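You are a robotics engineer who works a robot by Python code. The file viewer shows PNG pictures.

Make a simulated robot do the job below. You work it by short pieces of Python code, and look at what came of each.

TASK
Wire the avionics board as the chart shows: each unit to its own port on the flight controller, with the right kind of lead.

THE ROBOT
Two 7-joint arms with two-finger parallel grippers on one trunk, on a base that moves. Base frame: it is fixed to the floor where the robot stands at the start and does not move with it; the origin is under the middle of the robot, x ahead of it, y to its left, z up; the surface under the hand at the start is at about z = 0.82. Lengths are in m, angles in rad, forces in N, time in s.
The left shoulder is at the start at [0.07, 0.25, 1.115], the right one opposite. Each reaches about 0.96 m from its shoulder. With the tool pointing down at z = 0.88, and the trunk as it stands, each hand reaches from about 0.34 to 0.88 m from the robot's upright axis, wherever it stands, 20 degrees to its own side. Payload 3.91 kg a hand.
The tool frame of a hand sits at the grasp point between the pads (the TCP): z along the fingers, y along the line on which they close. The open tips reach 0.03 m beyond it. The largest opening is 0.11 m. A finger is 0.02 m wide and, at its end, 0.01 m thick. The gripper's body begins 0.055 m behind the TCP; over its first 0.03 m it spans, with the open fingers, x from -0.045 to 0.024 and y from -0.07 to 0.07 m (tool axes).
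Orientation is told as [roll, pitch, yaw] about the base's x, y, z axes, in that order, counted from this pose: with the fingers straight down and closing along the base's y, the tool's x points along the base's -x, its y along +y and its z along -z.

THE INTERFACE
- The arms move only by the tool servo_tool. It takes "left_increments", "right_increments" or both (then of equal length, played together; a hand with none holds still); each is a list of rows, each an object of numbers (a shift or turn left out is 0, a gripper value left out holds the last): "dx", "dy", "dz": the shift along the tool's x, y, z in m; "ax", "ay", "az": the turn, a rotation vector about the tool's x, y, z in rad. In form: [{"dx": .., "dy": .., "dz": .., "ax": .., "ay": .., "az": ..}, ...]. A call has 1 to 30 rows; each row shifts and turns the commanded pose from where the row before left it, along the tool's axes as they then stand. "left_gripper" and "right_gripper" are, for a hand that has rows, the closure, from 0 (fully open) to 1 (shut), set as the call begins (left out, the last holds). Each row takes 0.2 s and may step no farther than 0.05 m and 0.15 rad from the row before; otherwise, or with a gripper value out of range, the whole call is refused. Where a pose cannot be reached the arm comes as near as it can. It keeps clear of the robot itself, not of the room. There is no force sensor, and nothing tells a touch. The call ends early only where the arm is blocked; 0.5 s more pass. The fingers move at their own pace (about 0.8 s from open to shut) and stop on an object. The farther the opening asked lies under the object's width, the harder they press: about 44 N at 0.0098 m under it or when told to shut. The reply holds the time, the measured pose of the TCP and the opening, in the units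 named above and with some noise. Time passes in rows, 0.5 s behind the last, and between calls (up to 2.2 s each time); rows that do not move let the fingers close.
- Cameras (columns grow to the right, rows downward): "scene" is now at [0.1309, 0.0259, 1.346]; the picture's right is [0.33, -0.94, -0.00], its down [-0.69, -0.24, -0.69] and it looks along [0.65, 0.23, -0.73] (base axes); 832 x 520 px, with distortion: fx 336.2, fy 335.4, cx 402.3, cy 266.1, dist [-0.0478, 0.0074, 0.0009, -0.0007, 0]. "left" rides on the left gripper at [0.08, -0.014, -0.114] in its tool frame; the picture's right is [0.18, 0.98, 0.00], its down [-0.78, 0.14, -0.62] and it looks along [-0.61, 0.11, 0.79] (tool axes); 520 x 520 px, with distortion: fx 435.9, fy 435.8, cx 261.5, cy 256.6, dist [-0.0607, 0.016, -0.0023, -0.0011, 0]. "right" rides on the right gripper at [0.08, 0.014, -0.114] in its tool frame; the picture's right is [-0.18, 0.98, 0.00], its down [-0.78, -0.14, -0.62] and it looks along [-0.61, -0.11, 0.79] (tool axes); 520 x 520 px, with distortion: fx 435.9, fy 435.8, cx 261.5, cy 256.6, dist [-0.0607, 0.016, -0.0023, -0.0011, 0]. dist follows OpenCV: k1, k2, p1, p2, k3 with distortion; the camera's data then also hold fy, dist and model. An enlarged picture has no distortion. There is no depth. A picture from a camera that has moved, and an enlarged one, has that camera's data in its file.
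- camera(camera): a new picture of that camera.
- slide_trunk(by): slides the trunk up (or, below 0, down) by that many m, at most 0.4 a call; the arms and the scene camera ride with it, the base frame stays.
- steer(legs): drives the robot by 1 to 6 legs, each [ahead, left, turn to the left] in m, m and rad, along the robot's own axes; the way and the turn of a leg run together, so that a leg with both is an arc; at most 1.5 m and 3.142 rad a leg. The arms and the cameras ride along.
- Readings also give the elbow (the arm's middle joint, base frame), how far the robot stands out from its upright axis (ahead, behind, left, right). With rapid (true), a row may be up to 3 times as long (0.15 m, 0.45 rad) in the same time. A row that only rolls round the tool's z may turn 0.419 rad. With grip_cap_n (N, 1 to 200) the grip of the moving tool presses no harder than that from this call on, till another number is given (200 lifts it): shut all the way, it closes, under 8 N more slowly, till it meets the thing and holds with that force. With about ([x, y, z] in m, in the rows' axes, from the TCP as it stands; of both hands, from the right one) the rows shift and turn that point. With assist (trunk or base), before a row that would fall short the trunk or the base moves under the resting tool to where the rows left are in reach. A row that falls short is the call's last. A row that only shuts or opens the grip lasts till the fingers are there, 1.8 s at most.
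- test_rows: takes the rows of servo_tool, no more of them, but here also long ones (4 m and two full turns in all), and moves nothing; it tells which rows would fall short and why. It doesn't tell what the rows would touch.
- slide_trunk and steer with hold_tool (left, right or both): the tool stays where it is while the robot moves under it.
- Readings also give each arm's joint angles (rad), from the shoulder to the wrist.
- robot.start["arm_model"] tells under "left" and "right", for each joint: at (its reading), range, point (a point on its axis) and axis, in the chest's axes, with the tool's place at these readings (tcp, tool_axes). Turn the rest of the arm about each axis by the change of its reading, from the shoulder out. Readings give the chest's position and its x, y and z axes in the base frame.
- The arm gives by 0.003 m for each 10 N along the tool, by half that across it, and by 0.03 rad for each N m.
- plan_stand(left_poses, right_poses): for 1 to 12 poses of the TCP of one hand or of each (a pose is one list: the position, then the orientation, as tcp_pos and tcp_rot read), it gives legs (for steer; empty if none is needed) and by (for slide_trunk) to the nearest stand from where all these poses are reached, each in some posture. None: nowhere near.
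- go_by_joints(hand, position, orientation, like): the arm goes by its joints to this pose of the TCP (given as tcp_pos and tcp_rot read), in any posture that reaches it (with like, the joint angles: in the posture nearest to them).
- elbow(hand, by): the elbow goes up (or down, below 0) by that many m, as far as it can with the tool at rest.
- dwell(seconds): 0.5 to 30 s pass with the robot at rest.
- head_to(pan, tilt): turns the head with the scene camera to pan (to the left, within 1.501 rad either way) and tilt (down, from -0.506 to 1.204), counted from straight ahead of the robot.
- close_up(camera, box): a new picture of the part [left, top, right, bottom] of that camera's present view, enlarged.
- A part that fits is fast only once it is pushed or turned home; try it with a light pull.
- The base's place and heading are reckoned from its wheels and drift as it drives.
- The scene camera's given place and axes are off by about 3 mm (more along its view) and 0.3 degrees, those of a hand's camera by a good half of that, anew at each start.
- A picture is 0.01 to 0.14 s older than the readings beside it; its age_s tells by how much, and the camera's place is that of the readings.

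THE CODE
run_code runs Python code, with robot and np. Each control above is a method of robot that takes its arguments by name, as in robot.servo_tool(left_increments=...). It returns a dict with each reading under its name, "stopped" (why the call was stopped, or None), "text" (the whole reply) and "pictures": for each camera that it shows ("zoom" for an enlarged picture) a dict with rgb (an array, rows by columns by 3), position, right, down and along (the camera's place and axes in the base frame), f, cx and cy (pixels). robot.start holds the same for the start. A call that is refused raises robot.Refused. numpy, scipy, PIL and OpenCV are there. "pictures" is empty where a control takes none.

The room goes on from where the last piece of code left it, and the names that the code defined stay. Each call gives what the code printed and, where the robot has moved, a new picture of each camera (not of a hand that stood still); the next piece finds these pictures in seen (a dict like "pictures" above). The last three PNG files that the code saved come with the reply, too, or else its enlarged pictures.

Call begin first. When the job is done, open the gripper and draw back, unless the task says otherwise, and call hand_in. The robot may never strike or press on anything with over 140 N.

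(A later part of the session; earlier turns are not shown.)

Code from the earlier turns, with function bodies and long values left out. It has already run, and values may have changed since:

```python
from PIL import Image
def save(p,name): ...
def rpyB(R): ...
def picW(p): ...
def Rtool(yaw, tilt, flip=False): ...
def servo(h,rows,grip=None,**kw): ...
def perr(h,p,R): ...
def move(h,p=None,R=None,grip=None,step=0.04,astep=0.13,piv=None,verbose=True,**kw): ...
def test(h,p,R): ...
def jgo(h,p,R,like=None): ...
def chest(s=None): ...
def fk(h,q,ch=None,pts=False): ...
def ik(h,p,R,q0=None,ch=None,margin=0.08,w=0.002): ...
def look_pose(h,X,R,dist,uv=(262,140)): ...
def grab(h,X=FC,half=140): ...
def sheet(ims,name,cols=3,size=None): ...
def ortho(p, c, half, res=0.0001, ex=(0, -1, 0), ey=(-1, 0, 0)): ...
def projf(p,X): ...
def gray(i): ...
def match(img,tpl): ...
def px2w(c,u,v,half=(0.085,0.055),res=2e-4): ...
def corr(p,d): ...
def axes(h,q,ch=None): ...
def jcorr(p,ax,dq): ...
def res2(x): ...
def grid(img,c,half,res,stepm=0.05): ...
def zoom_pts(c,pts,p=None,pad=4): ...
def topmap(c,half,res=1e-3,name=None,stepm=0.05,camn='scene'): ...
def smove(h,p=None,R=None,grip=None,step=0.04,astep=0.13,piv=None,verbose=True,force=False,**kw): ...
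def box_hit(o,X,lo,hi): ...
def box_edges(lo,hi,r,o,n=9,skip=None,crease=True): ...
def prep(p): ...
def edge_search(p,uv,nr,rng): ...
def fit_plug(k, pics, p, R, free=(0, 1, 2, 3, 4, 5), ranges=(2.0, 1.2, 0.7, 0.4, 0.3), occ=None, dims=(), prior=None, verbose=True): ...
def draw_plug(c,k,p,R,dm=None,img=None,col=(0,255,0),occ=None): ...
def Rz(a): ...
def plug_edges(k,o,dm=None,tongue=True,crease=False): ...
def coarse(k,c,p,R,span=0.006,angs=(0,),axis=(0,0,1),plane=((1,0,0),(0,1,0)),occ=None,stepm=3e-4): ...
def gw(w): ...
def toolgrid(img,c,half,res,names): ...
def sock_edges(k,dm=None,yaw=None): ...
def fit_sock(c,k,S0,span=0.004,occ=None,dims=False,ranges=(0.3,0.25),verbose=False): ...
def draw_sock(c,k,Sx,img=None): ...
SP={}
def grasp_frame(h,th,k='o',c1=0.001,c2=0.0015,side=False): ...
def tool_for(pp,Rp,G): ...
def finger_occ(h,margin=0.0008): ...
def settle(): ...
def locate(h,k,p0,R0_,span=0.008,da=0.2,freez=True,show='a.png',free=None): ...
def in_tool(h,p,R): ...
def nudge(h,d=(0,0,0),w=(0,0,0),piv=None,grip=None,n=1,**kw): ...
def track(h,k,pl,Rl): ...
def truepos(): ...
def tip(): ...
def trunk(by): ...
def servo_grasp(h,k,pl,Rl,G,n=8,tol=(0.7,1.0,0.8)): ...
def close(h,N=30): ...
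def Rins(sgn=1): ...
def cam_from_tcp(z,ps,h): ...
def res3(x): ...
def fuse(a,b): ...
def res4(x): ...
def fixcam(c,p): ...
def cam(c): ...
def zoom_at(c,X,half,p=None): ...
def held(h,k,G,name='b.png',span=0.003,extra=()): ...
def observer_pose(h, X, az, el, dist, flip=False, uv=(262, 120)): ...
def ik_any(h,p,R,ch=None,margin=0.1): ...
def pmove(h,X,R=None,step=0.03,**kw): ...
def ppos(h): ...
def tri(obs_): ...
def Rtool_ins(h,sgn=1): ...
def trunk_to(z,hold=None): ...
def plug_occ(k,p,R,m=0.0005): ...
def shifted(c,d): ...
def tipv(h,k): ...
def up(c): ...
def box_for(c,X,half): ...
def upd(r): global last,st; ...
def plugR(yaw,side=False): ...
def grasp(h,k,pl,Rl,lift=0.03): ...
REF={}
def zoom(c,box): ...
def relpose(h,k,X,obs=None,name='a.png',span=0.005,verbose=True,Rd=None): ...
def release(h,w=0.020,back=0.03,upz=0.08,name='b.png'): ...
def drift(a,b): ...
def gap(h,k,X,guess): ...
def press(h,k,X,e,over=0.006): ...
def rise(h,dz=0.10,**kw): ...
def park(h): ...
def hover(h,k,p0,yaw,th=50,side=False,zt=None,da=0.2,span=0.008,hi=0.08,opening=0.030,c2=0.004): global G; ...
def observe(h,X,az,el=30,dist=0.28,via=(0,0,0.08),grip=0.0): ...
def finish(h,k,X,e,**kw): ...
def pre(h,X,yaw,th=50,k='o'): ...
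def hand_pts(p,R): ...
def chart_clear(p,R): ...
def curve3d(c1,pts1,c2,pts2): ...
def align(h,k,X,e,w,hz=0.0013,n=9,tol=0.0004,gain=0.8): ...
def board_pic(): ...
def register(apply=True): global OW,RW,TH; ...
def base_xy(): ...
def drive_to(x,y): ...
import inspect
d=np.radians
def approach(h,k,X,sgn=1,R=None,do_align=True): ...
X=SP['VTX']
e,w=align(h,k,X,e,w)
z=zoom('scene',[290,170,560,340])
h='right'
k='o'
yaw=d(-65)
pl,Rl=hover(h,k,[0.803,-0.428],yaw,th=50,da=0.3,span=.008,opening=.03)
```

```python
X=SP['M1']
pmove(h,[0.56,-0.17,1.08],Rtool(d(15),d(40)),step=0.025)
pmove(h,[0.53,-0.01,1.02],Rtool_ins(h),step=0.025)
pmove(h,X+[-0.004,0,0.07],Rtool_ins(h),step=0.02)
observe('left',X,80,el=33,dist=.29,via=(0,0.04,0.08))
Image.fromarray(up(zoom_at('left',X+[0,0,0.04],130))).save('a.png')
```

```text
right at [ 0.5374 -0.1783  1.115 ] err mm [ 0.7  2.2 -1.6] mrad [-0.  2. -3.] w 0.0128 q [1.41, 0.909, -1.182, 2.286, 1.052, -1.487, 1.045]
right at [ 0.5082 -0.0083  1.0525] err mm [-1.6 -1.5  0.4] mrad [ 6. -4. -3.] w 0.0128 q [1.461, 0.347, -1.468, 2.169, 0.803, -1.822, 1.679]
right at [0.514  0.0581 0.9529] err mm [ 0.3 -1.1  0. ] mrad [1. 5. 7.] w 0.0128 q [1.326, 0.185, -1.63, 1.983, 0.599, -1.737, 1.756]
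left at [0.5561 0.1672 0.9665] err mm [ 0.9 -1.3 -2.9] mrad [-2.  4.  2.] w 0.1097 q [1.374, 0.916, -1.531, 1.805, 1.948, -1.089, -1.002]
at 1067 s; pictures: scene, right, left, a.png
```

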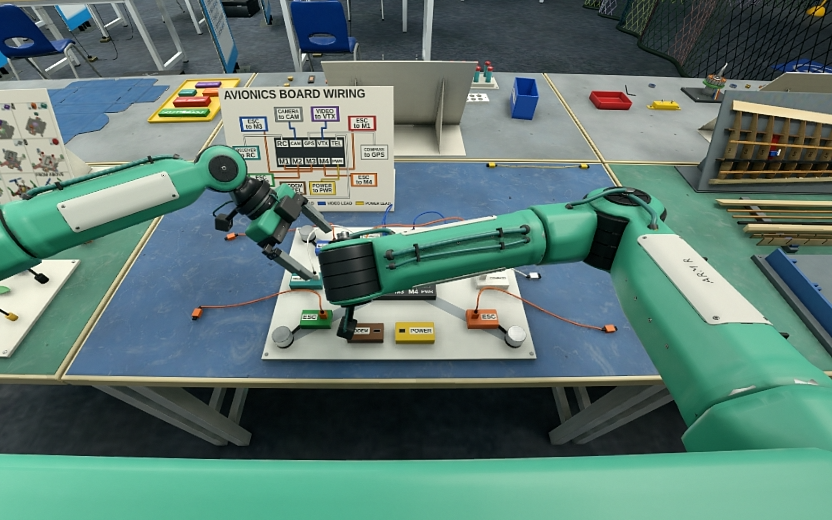

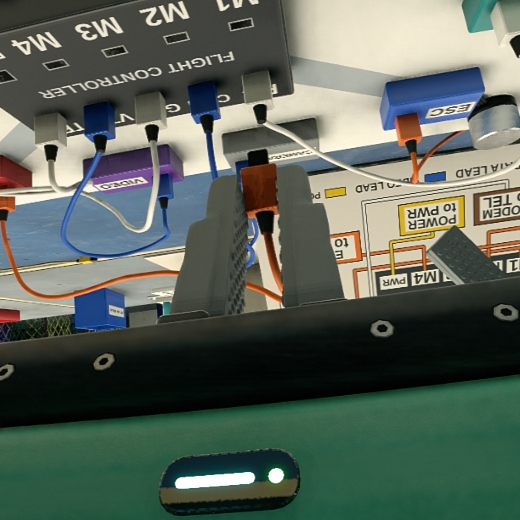

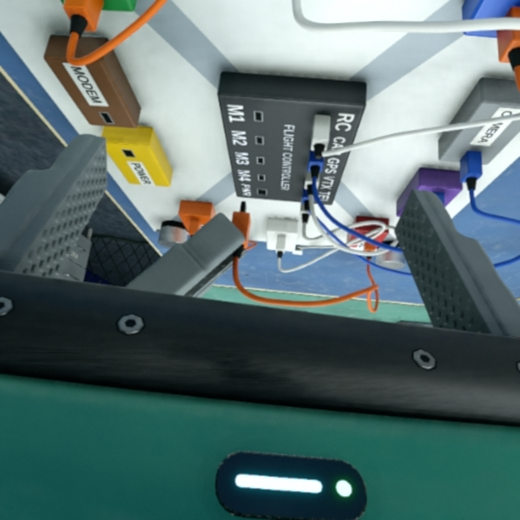

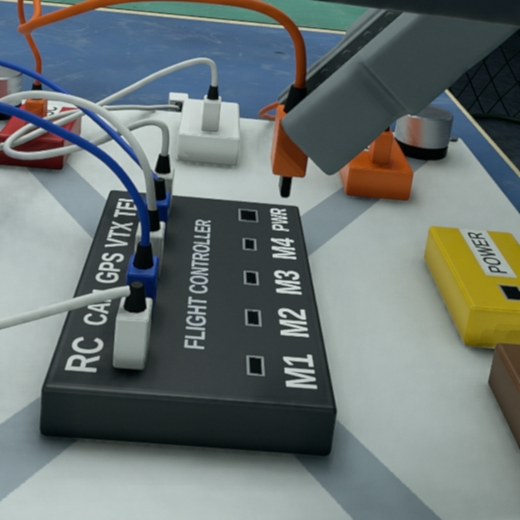

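```python
e,w=approach(h,k,X)
```

```text
right at [0.5169 0.0574 0.899 ] err mm [ 1.4 -0.4 -0.1] mrad [-0.  5.  3.] w 0.0128 q [1.257, 0.185, -1.702, 1.93, 0.506, -1.667, 1.773]
fit o n 38 median mm 0.011 inl 1.00 {}
held: in tool [ 0.0037 -0.      0.0414] slip mm (a,w,t) [ 0.66  0.25 -1.07] turn deg [ 0.  -0.9  0.1] width 0.0128
 tip-socket mm [0.23 0.45 7.2 ] own view only [-0.26  0.49  7.4 ] tilt deg [-0.1 -0.6 -0.1]
cmd [-0.11 -0.2  -3.54] tip-socket mm [1.39 0.31 4.05] own view only [1.48 0.25 3.89] tilt deg [-0.2 -0.5  0. ]
cmd [-0.63 -0.14 -1.65] tip-socket mm [ 0.92 -0.08  3.15] own view only [-0.35  0.01  3.65] tilt deg [-0.2 -0.5  0.2]
cmd [-0.41  0.04 -0.92] tip-socket mm [ 0.25 -0.6   1.96] own view only [-0.34 -0.64  2.18] tilt deg [-0.1 -1.   0.8]
cmd [-0.11  0.27 -0.33] tip-socket mm [-0.03  0.02  0.96] own view only [-0.29 -0.05  1.01] tilt deg [-0.1 -0.8  0.6]
at 1071 s; pictures: scene, right, b.png, a.png
```

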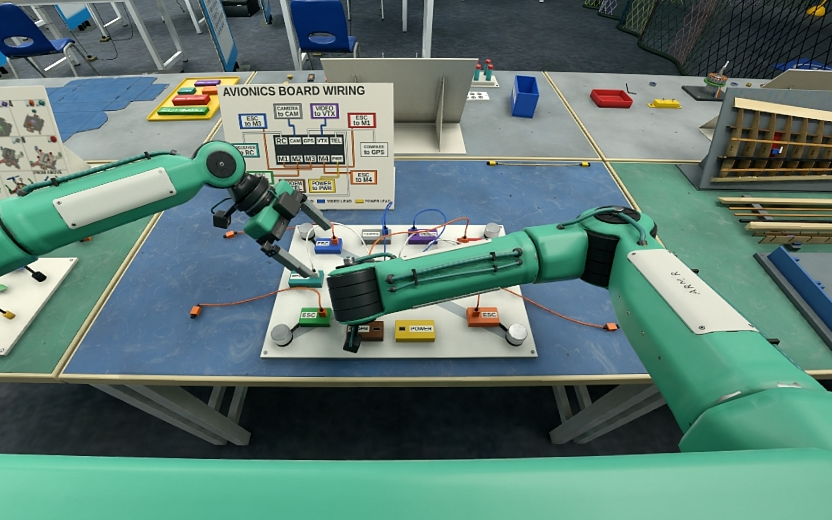

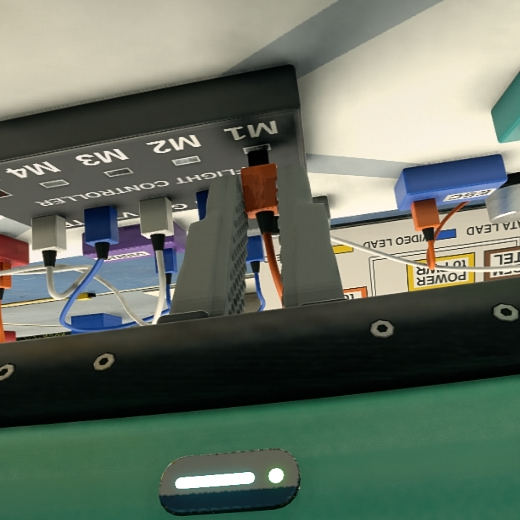

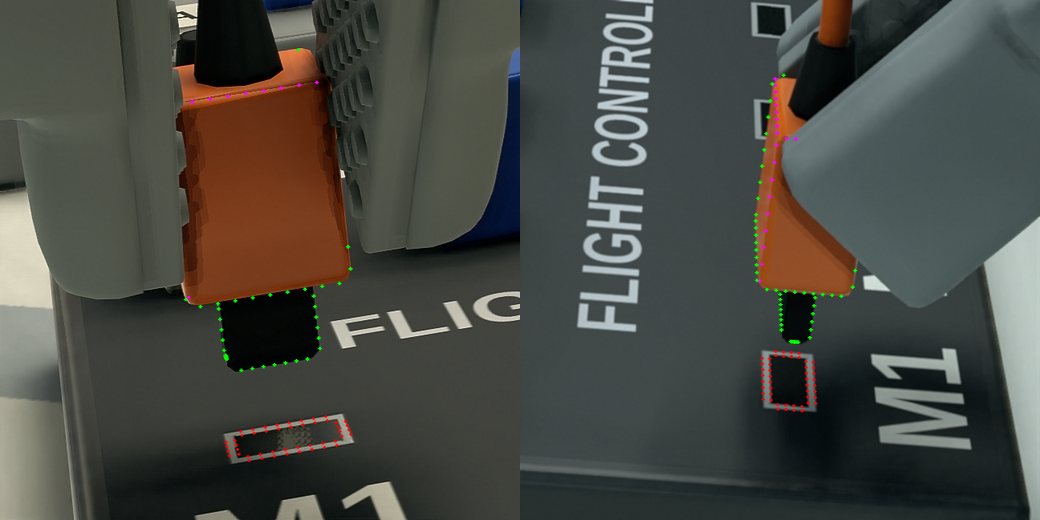

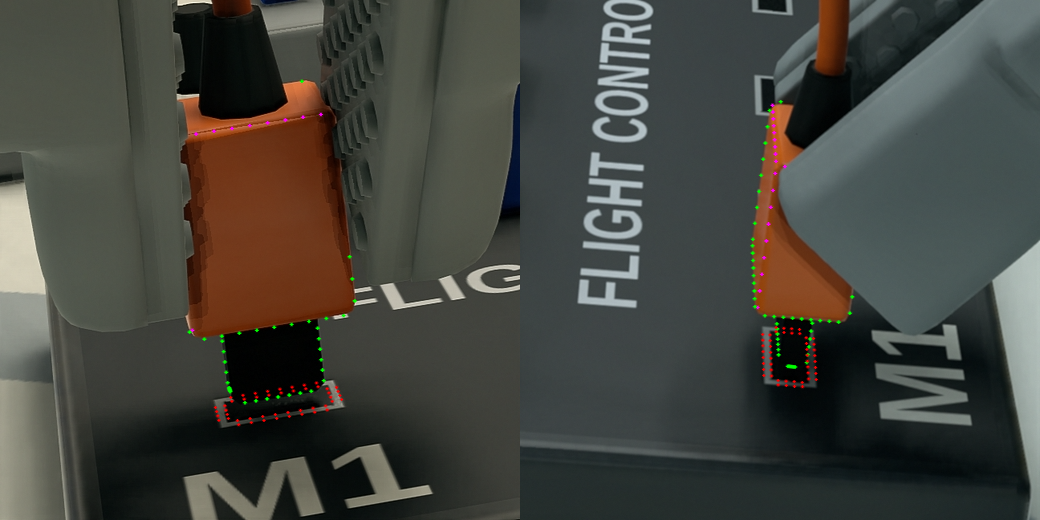

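```python
ok=finish(h,k,X,e,w=0.018)
```

```text
gap mm 5.40
gap mm -0.13
gap mm -0.20 overtravel 0.0080
light pull: gap mm -0.18
ok True
released gap -0.16
at 1077 s; pictures: scene, right, a.png, b.png
```

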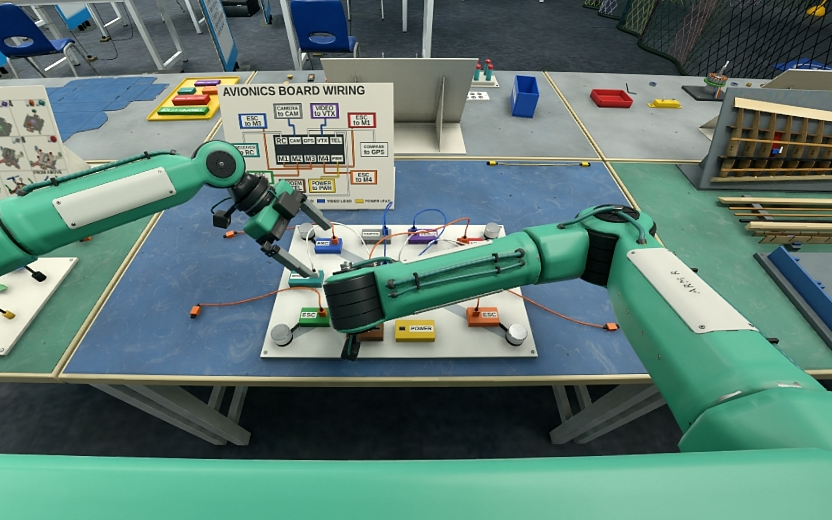

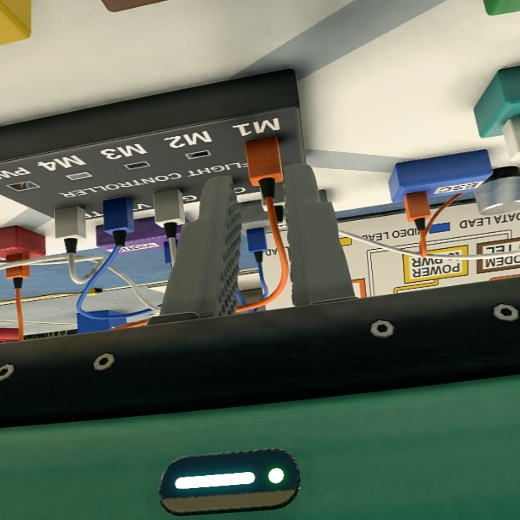

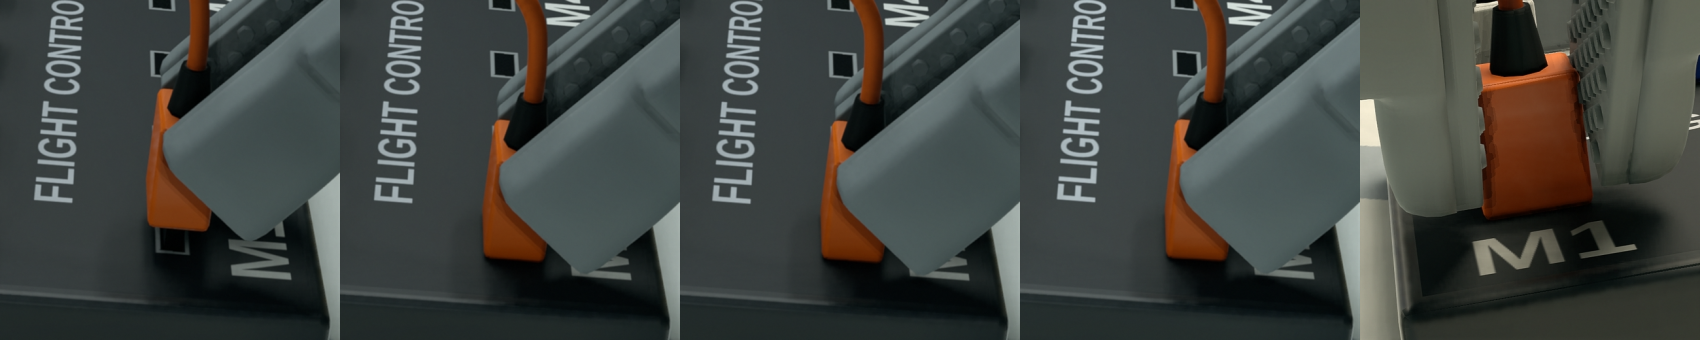

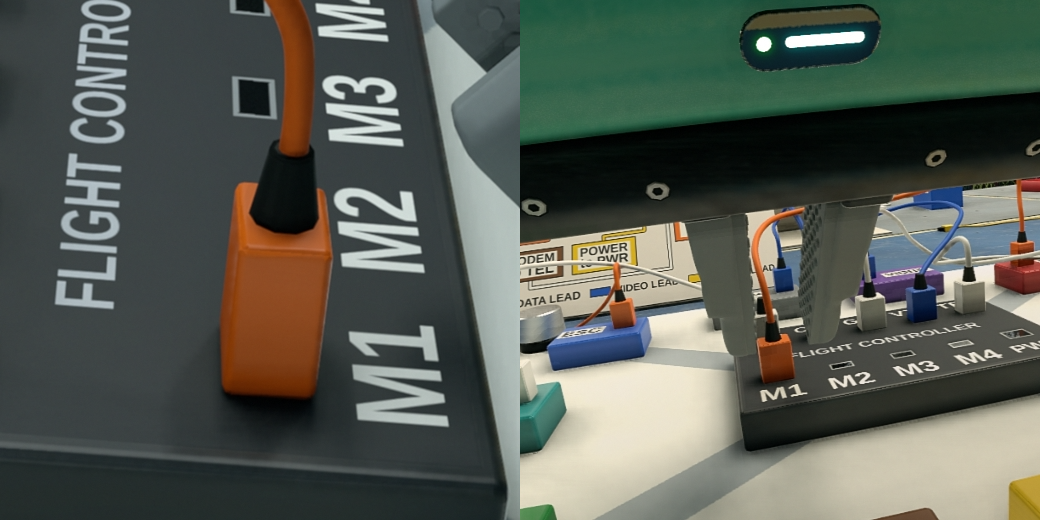

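```python
servo(h,[dict(dz=-0.015)]*2)
rise('left',0.10); rise('right',0.12); park('left'); park('right')
z=zoom('scene',[260,170,530,340]); save(z,'z.png')
h='left';k='o'; yaw=d(180)
smove(h,*pre(h,[0.488,0.425,1.0],yaw,th=35),grip=gw(0.03))
pl,Rl=hover(h,k,[0.487,0.425],yaw,th=50,da=0.3,span=.008,opening=.03)
```

```text
left at [0.5195 0.4226 1.0271] err mm [-2.1  2.4  0.6] mrad [-4. -1.  5.] w 0.0478 q [1.646, 1.038, -1.723, 1.539, 1.918, -2.016, 0.557]
left at [0.5193 0.425  0.9294] err mm [ 1.1  0.  -0.6] mrad [ 3.  1. -4.] w 0.0295 q [1.587, 0.878, -2.012, 1.309, 2.037, -1.962, 0.407]
fit o n 74 median mm 0.027 inl 1.00 {}
plug fixed-z [0.4826 0.4234 0.8245] free [0.4823 0.4234 0.8239] yaw deg 176.3 a_z 0.000
at 1093 s; pictures: scene, right, left, z.png, a.png
```

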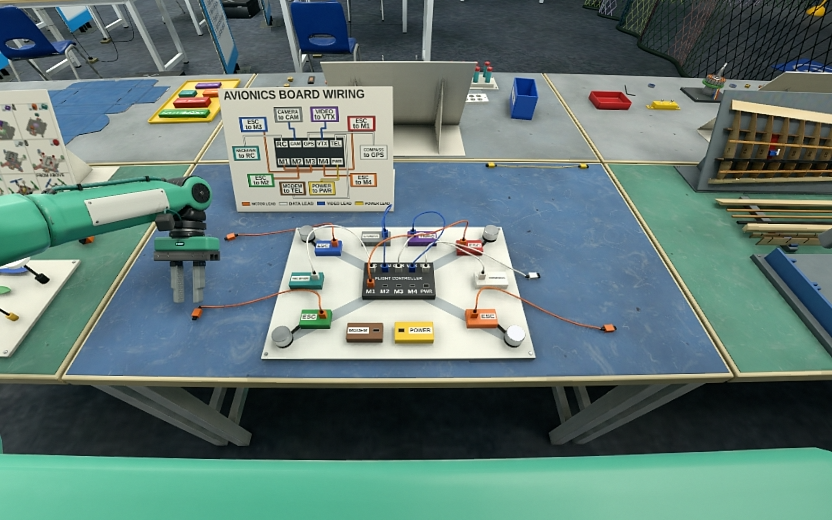

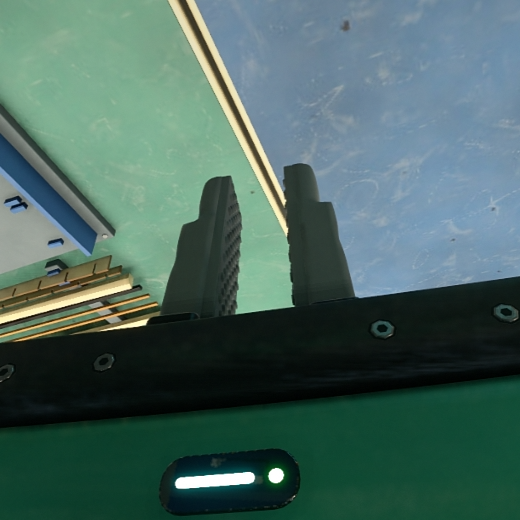

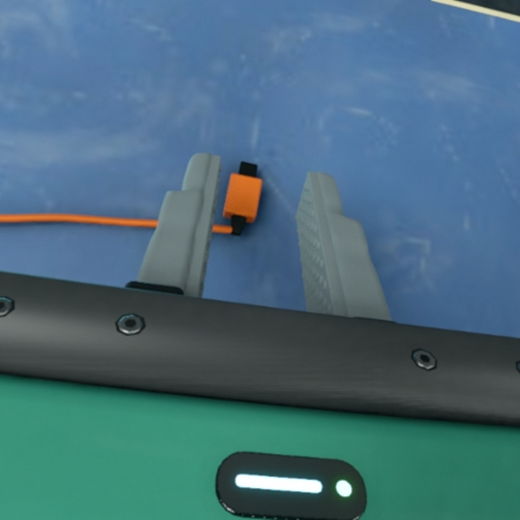

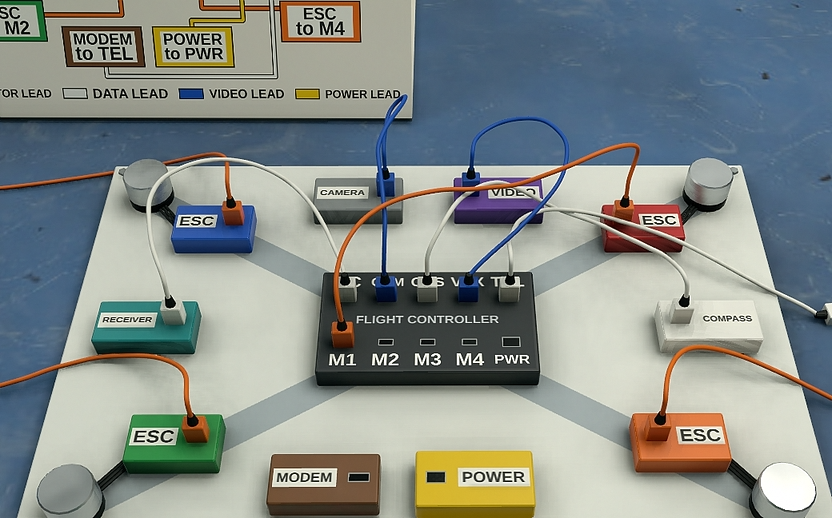

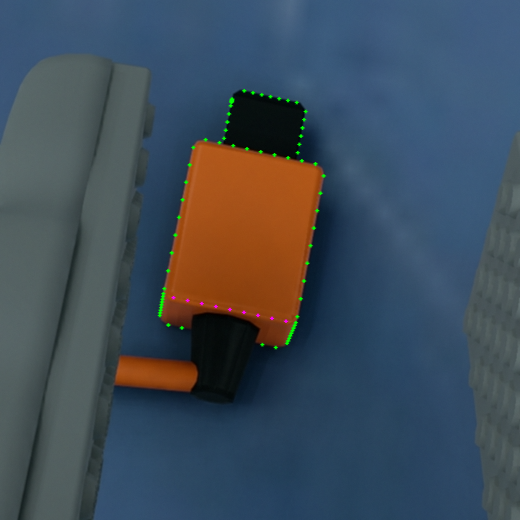

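```python
grasp(h,k,pl,Rl,lift=0.04)
print(ppos(h))
pmove(h,[0.47,0.38,0.96],Rtool(d(-40),d(-15)),step=0.025)
pmove(h,[0.44,0.27,1.05],Rtool(d(-45),d(10)),step=0.025)
```

```text
grasp err a,side,z mm [-0.3 -0.3 -6.2] mrad [-0. -3. -5.]
 grasp err a,side,z mm [ 0.2 -0.3 -1.1] mrad [-0. -3. -4.]
 grasp err a,side,z mm [ 0.1 -0.1 -0.6] mrad [-0. -3. -4.]
fit o n 38 median mm 0.015 inl 1.00 {}
held: in tool [0.0022 0.0002 0.0424] slip mm (a,w,t) [ 0.44 -0.2  -1.21] turn deg [-0.  -1.6  0. ] width 0.0129
[0.4833 0.4244 0.8642]
left at [0.4779 0.3735 1.    ] err mm [ 2.  -2.1  0.3] mrad [ 1. -1. -3.] w 0.0129 q [1.791, 1.136, -1.881, 1.991, 1.649, -1.689, 0.148]
left at [0.4357 0.2734 1.0913] err mm [0.5 0.2 0.8] mrad [ 0.  0. -3.] w 0.0129 q [1.89, 1.215, -1.681, 2.3, 1.724, -1.47, 0.311]
at 1101 s; pictures: scene, left, a.png, b.png
```

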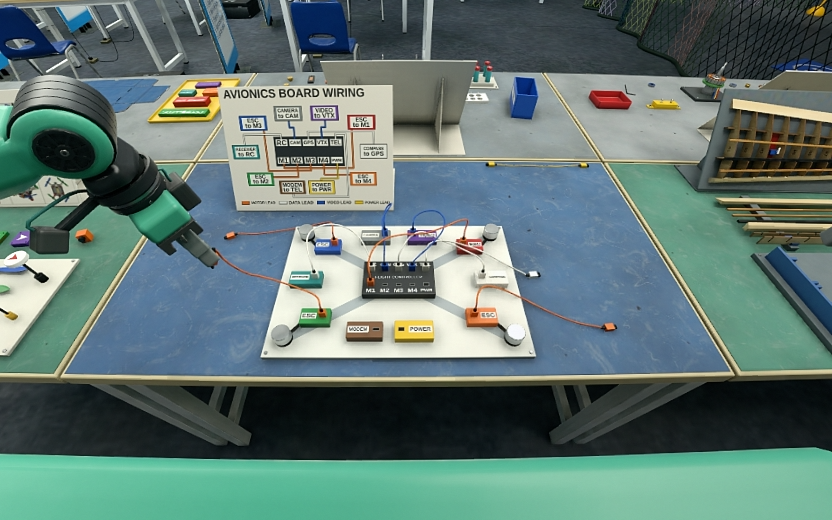

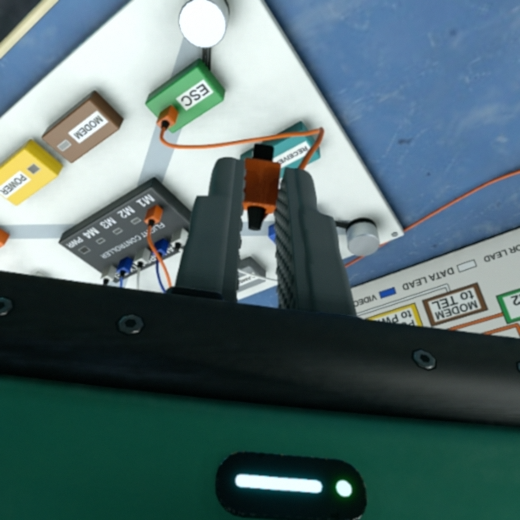

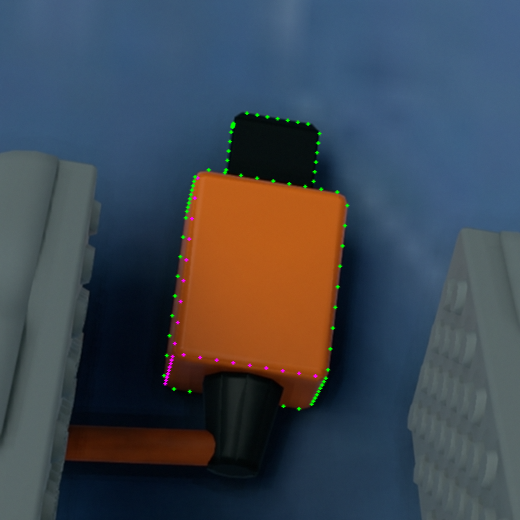

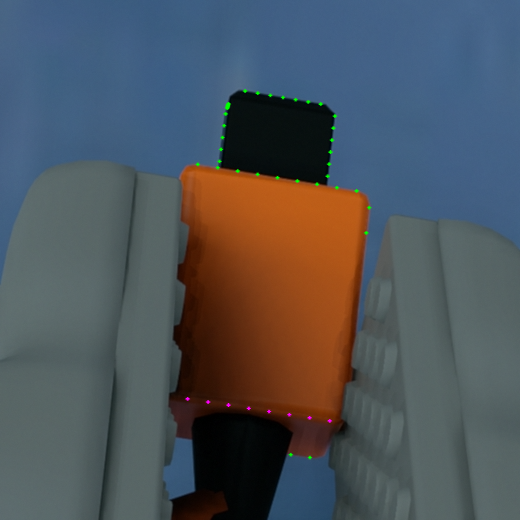

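```python
X=SP['M2']
pmove(h,[0.44,0.15,1.11],Rtool(d(0),d(10)),step=0.025)
a=up(cam('left'))
pmove(h,[0.49,0.03,1.05],Rtool(d(20),d(28)),step=0.025)
b=up(cam('left'))
pmove(h,X+[-0.01,0,0.10],Rtool_ins(h),step=0.02)
sheet([a,b],'b.png')
observe('right',X,-85,el=31,dist=.30,via=(0,-0.04,0.08),grip=gw(0.07))
Image.fromarray(up(zoom_at('right',X+[0,0,0.05],160))).save('a.png')
```

```text
left at [0.4357 0.1486 1.153 ] err mm [-0.9  1.2 -0.9] mrad [ 4. -1.  5.] w 0.0129 q [2.065, 0.784, -1.667, 2.241, 1.827, -1.529, 1.445]
left at [0.4715 0.0267 1.0872] err mm [ 1.7 -3.   1.2] mrad [-2.  4. -0.] w 0.0129 q [2.025, 0.307, -1.822, 2.135, 1.463, -1.52, 2.154]
left at [0.5065 0.0261 0.9838] err mm [-1.8  1.9 -0.7] mrad [ 1.  1. -1.] w 0.0129 q [1.885, 0.291, -2.082, 2.204, 0.857, -1.353, 2.098]
right at [ 0.5512 -0.0943  0.9654] err mm [-3.  -2.2 -0.2] mrad [-1. -3.  2.] w 0.0703 q [1.487, 0.792, -1.676, 1.848, 1.934, -0.895, -0.791]
at 1113 s; pictures: scene, right, left, b.png, a.png
```

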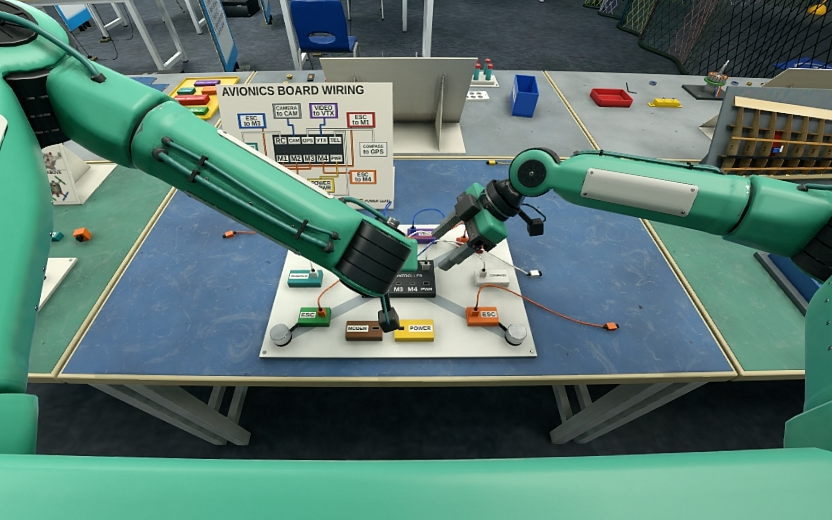

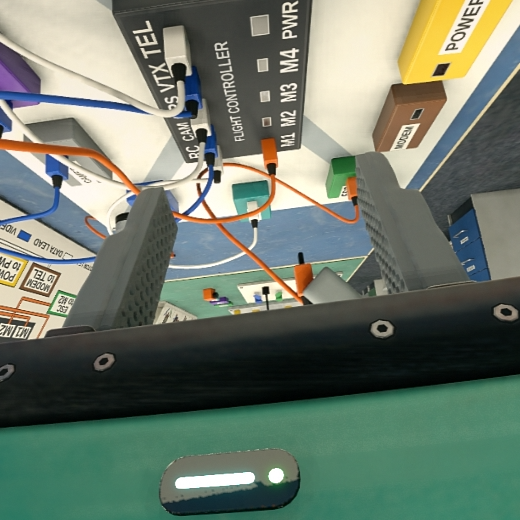

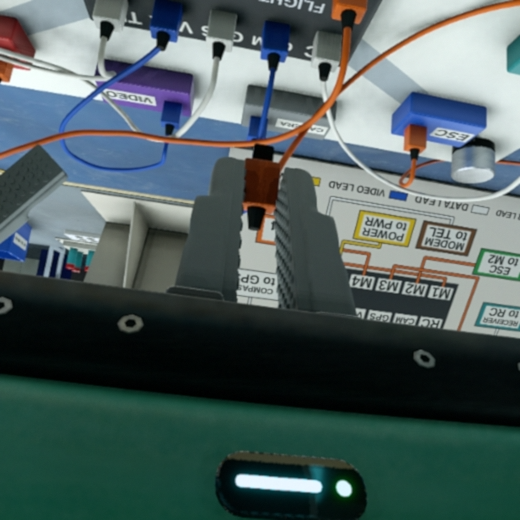

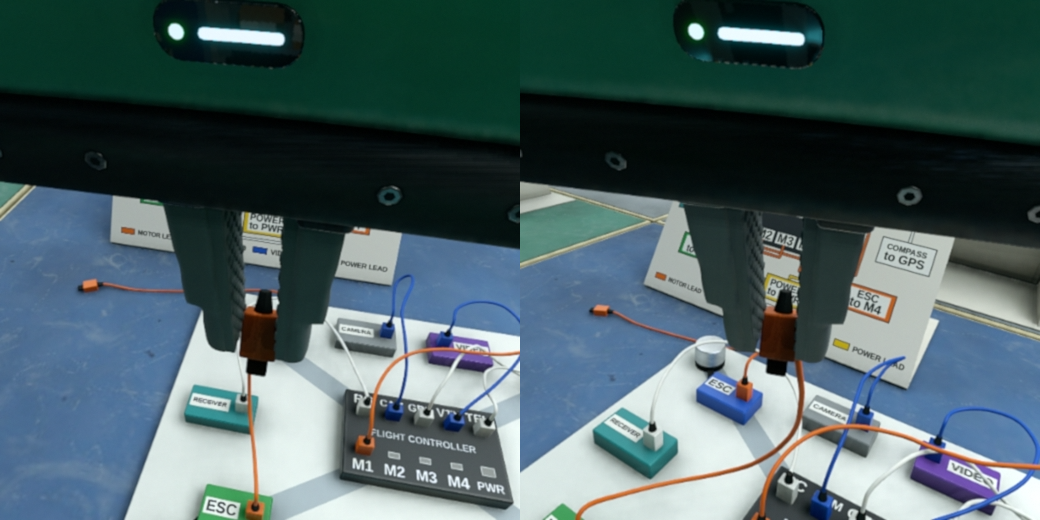

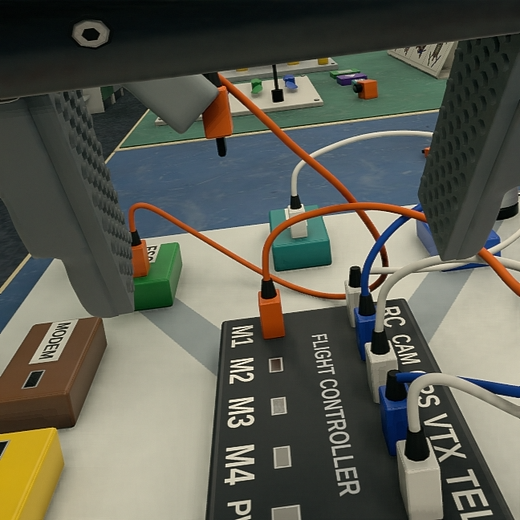

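```python
pmove(h,X+[-0.005,0,0.04],Rtool_ins(h),step=0.015)
e,w=approach(h,k,X,do_align=False)
```

```text
left at [0.5107 0.0291 0.9231] err mm [-1.  -1.1  0. ] mrad [ 2.  0. -0.] w 0.0129 q [1.765, 0.267, -2.162, 2.154, 0.71, -1.344, 2.152]
left at [0.5144 0.0267 0.8978] err mm [0.3 1.3 1.3] mrad [ 2.  0. -0.] w 0.0129 q [1.721, 0.248, -2.19, 2.115, 0.667, -1.332, 2.169]
fit o n 38 median mm 0.013 inl 1.00 {}
held: in tool [0.0024 0.0002 0.0419] slip mm (a,w,t) [-0.18  0.02  0.42] turn deg [ 0.  -0.3  0. ] width 0.0129
 tip-socket mm [ 1.54 -2.55  3.44] own view only [-0.79 -0.8   6.97] tilt deg [-0.2 -3.6  0. ]
at 1115 s; pictures: scene, left, b.png
```

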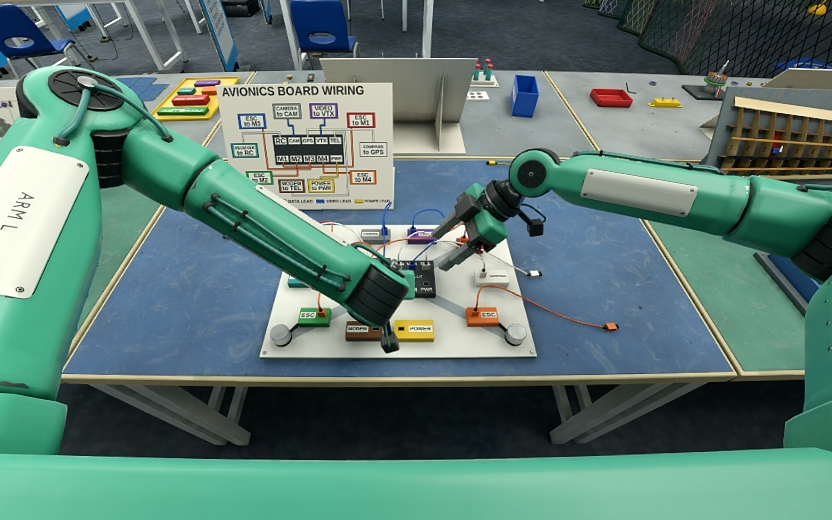

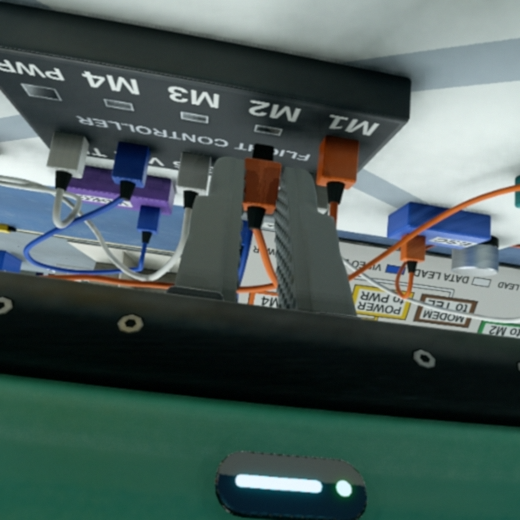

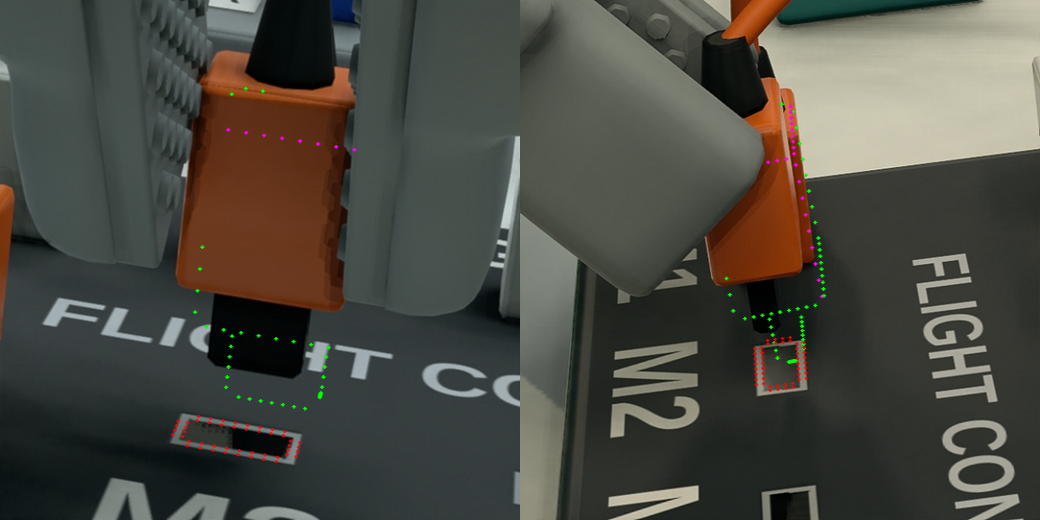

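```python
observe('right',X,-75,el=33,dist=.31,via=(0,0,0.01),grip=gw(0.07))
e,w=relpose(h,k,X,name='b.png',span=0.004)
```

```text
right at [ 0.5713 -0.098   0.977 ] err mm [-1.2  1.  -1.4] mrad [3. 4. 1.] w 0.0703 q [1.489, 0.728, -1.628, 1.719, 2.016, -1.07, -1.005]
 tip-socket mm [-0.98 -0.45  7.21] own view only [-1.22 -0.44  7.23] tilt deg [-0.2 -0.8  0. ]
at 1116 s; pictures: scene, right, b.png
```

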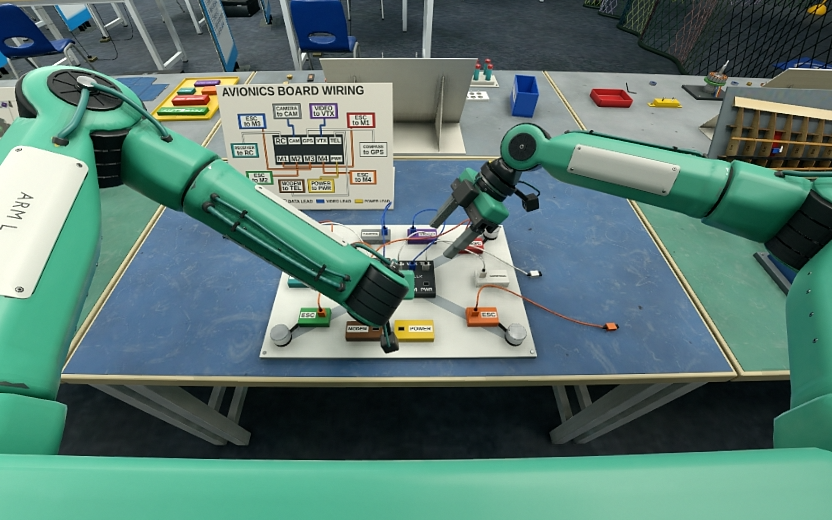

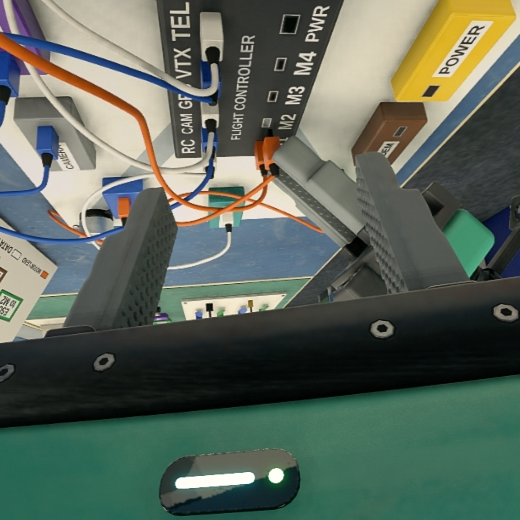

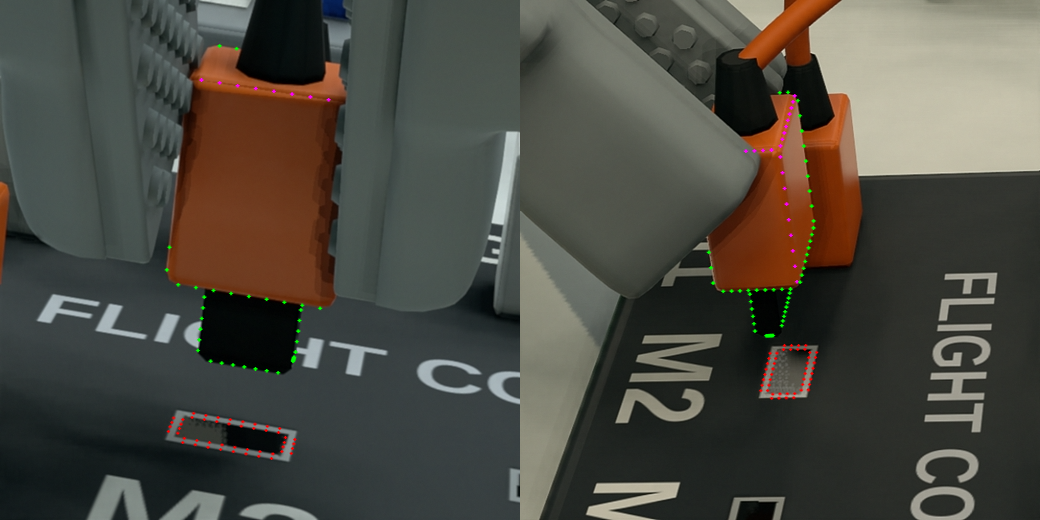

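```python
src=inspect.getsource(relpose)
src=src.replace("REF.update(co=co,","dd_=e-e1v; u_=(p-zr['position'])/np.linalg.norm(p-zr['position']); REF['bad']=np.linalg.norm(dd_-u_*(dd_@u_))>0.0007 or abs(dd_@u_)>0.003\n    if REF['bad']: print('  VIEWS DISAGREE')\n    REF.update(co=co,")
exec(src); RELSRC=src
_relpose=relpose
def relpose(h,k,X,obs=None,name='a.png',span=0.005,verbose=True,Rd=None):
    for sp in (span,0.002,0.0008):
        e,w=_relpose(h,k,X,obs,name,sp if sp==span else sp,verbose,Rd)
        if not REF['bad']: return e,w
    raise RuntimeError('views disagree')
e,w=align(h,k,X,e,w)
```

```text
cmd [ 0.44  0.2  -3.55] tip-socket mm [-1.03 -0.06  4.42] own view only [-0.9   0.03  4.3 ] tilt deg [-0.6 -1.   0. ]
cmd [ 0.46  0.03 -1.87] tip-socket mm [-0.58  0.59  2.43] own view only [-0.35  0.7   2.25] tilt deg [-0.5  0.   0.2]
cmd [ 0.26 -0.27 -0.56] tip-socket mm [-0.52  0.74  2.02] own view only [-0.77  0.78  2.01] tilt deg [-0.2  0.1  0.1]
cmd [ 0.23 -0.33 -0.36] tip-socket mm [0.02 0.3  1.67] own view only [-0.16  0.36  1.63] tilt deg [-0.4  0.1  0.2]
at 1118 s; pictures: scene, left, a.png
```

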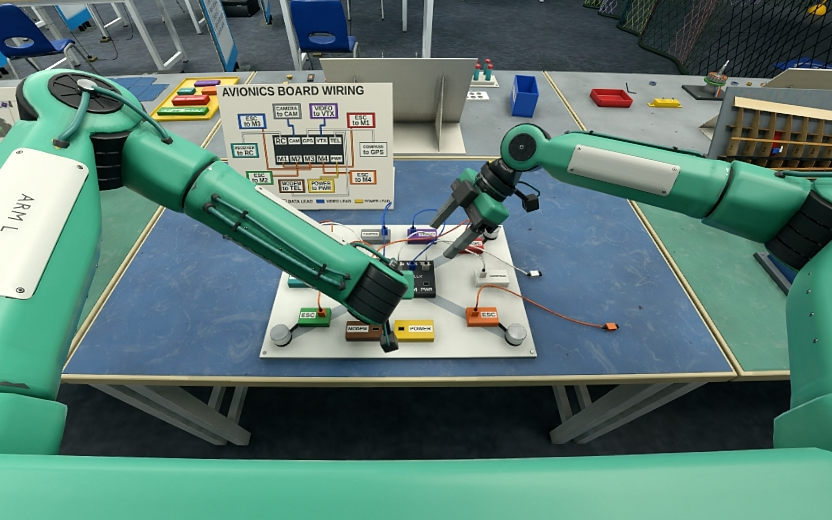

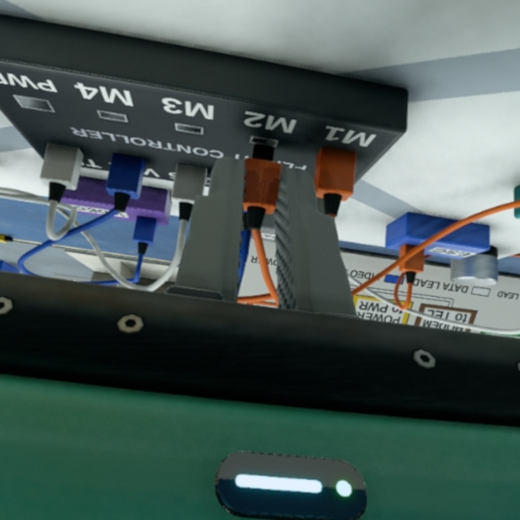

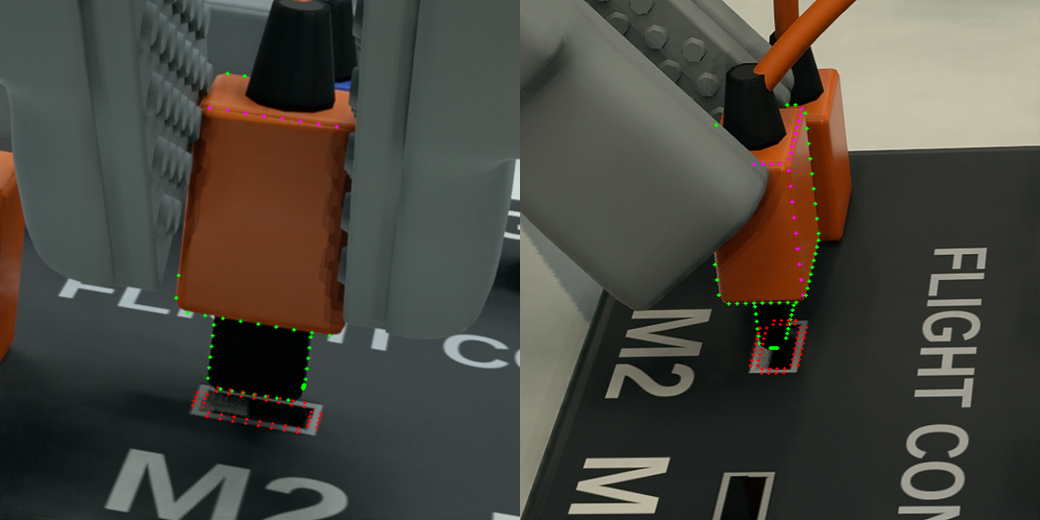

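```python
ok=finish(h,k,X,e,w=0.018)
```

```text
gap mm 5.45
gap mm 0.04
gap mm -0.04 overtravel 0.0080
light pull: gap mm -0.09
ok True
released gap -0.02
at 1125 s; pictures: scene, left, a.png, b.png
```

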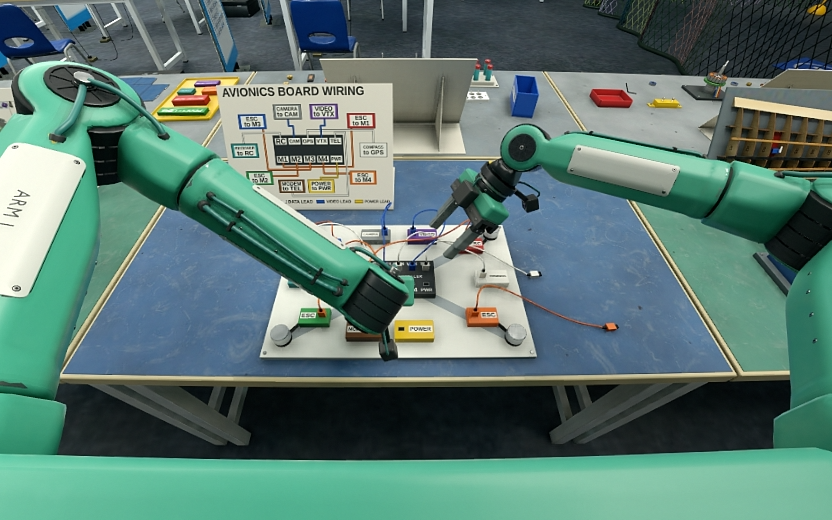

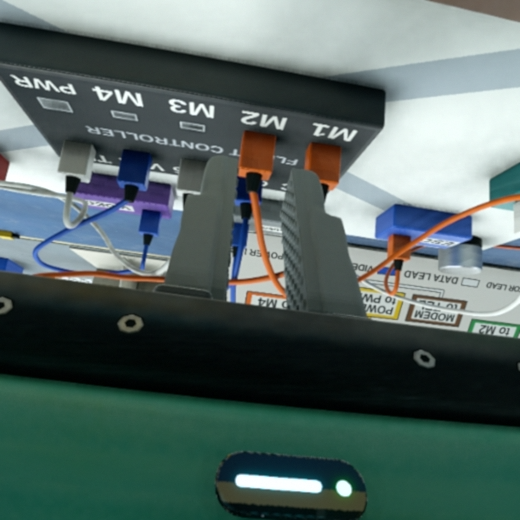

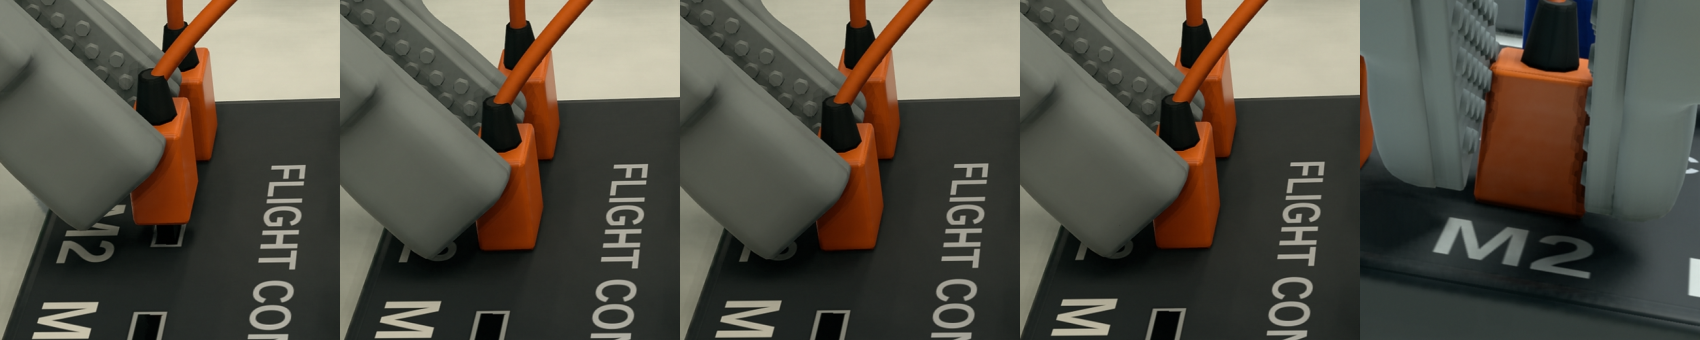

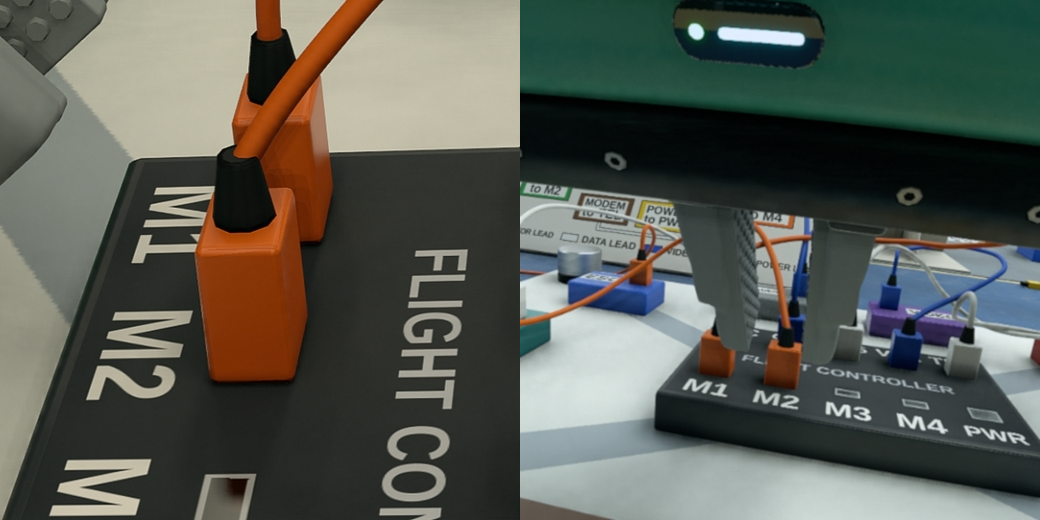

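```python
servo(h,[dict(dz=-0.015)]*2)
rise('right',0.10); rise('left',0.12); park('left'); park('right')
z=zoom('scene',[210,170,480,340]); save(z,'z.png')
zz=zoom_at('scene',[0.712,0.42,0.8245],70)
p_,R_=coarse('o',zz,[0.711,0.425,0.8245],plugR(d(115)),span=0.008,angs=np.arange(-0.4,0.41,0.05),stepm=6e-4)
p_,R_,_=fit_plug('o',[zz],p_,R_,free=(0,1,5),ranges=(1.2,.8,.6))
yaw=np.arctan2(R_[1,0],R_[0,0]); print(p_,np.degrees(yaw))
Image.fromarray(draw_plug(zz,'o',p_,R_)).save('a.png')
for th in (50,45,40):
    p,R=pre('left',p_,yaw,th=th); print(th,chart_clear(p,R),test('left',p,R)[:200])
```

```text
fit o n 70 median mm 0.094 inl 0.69 {}
[0.7122 0.4253 0.8245] 118.514004285515
50 0.01189628920286323 every row is in reach
45 0.016362690677634212 every row is in reach
40 0.020892605276273672 every row is in reach
at 1136 s; pictures: scene, right, left, z.png, a.png
```

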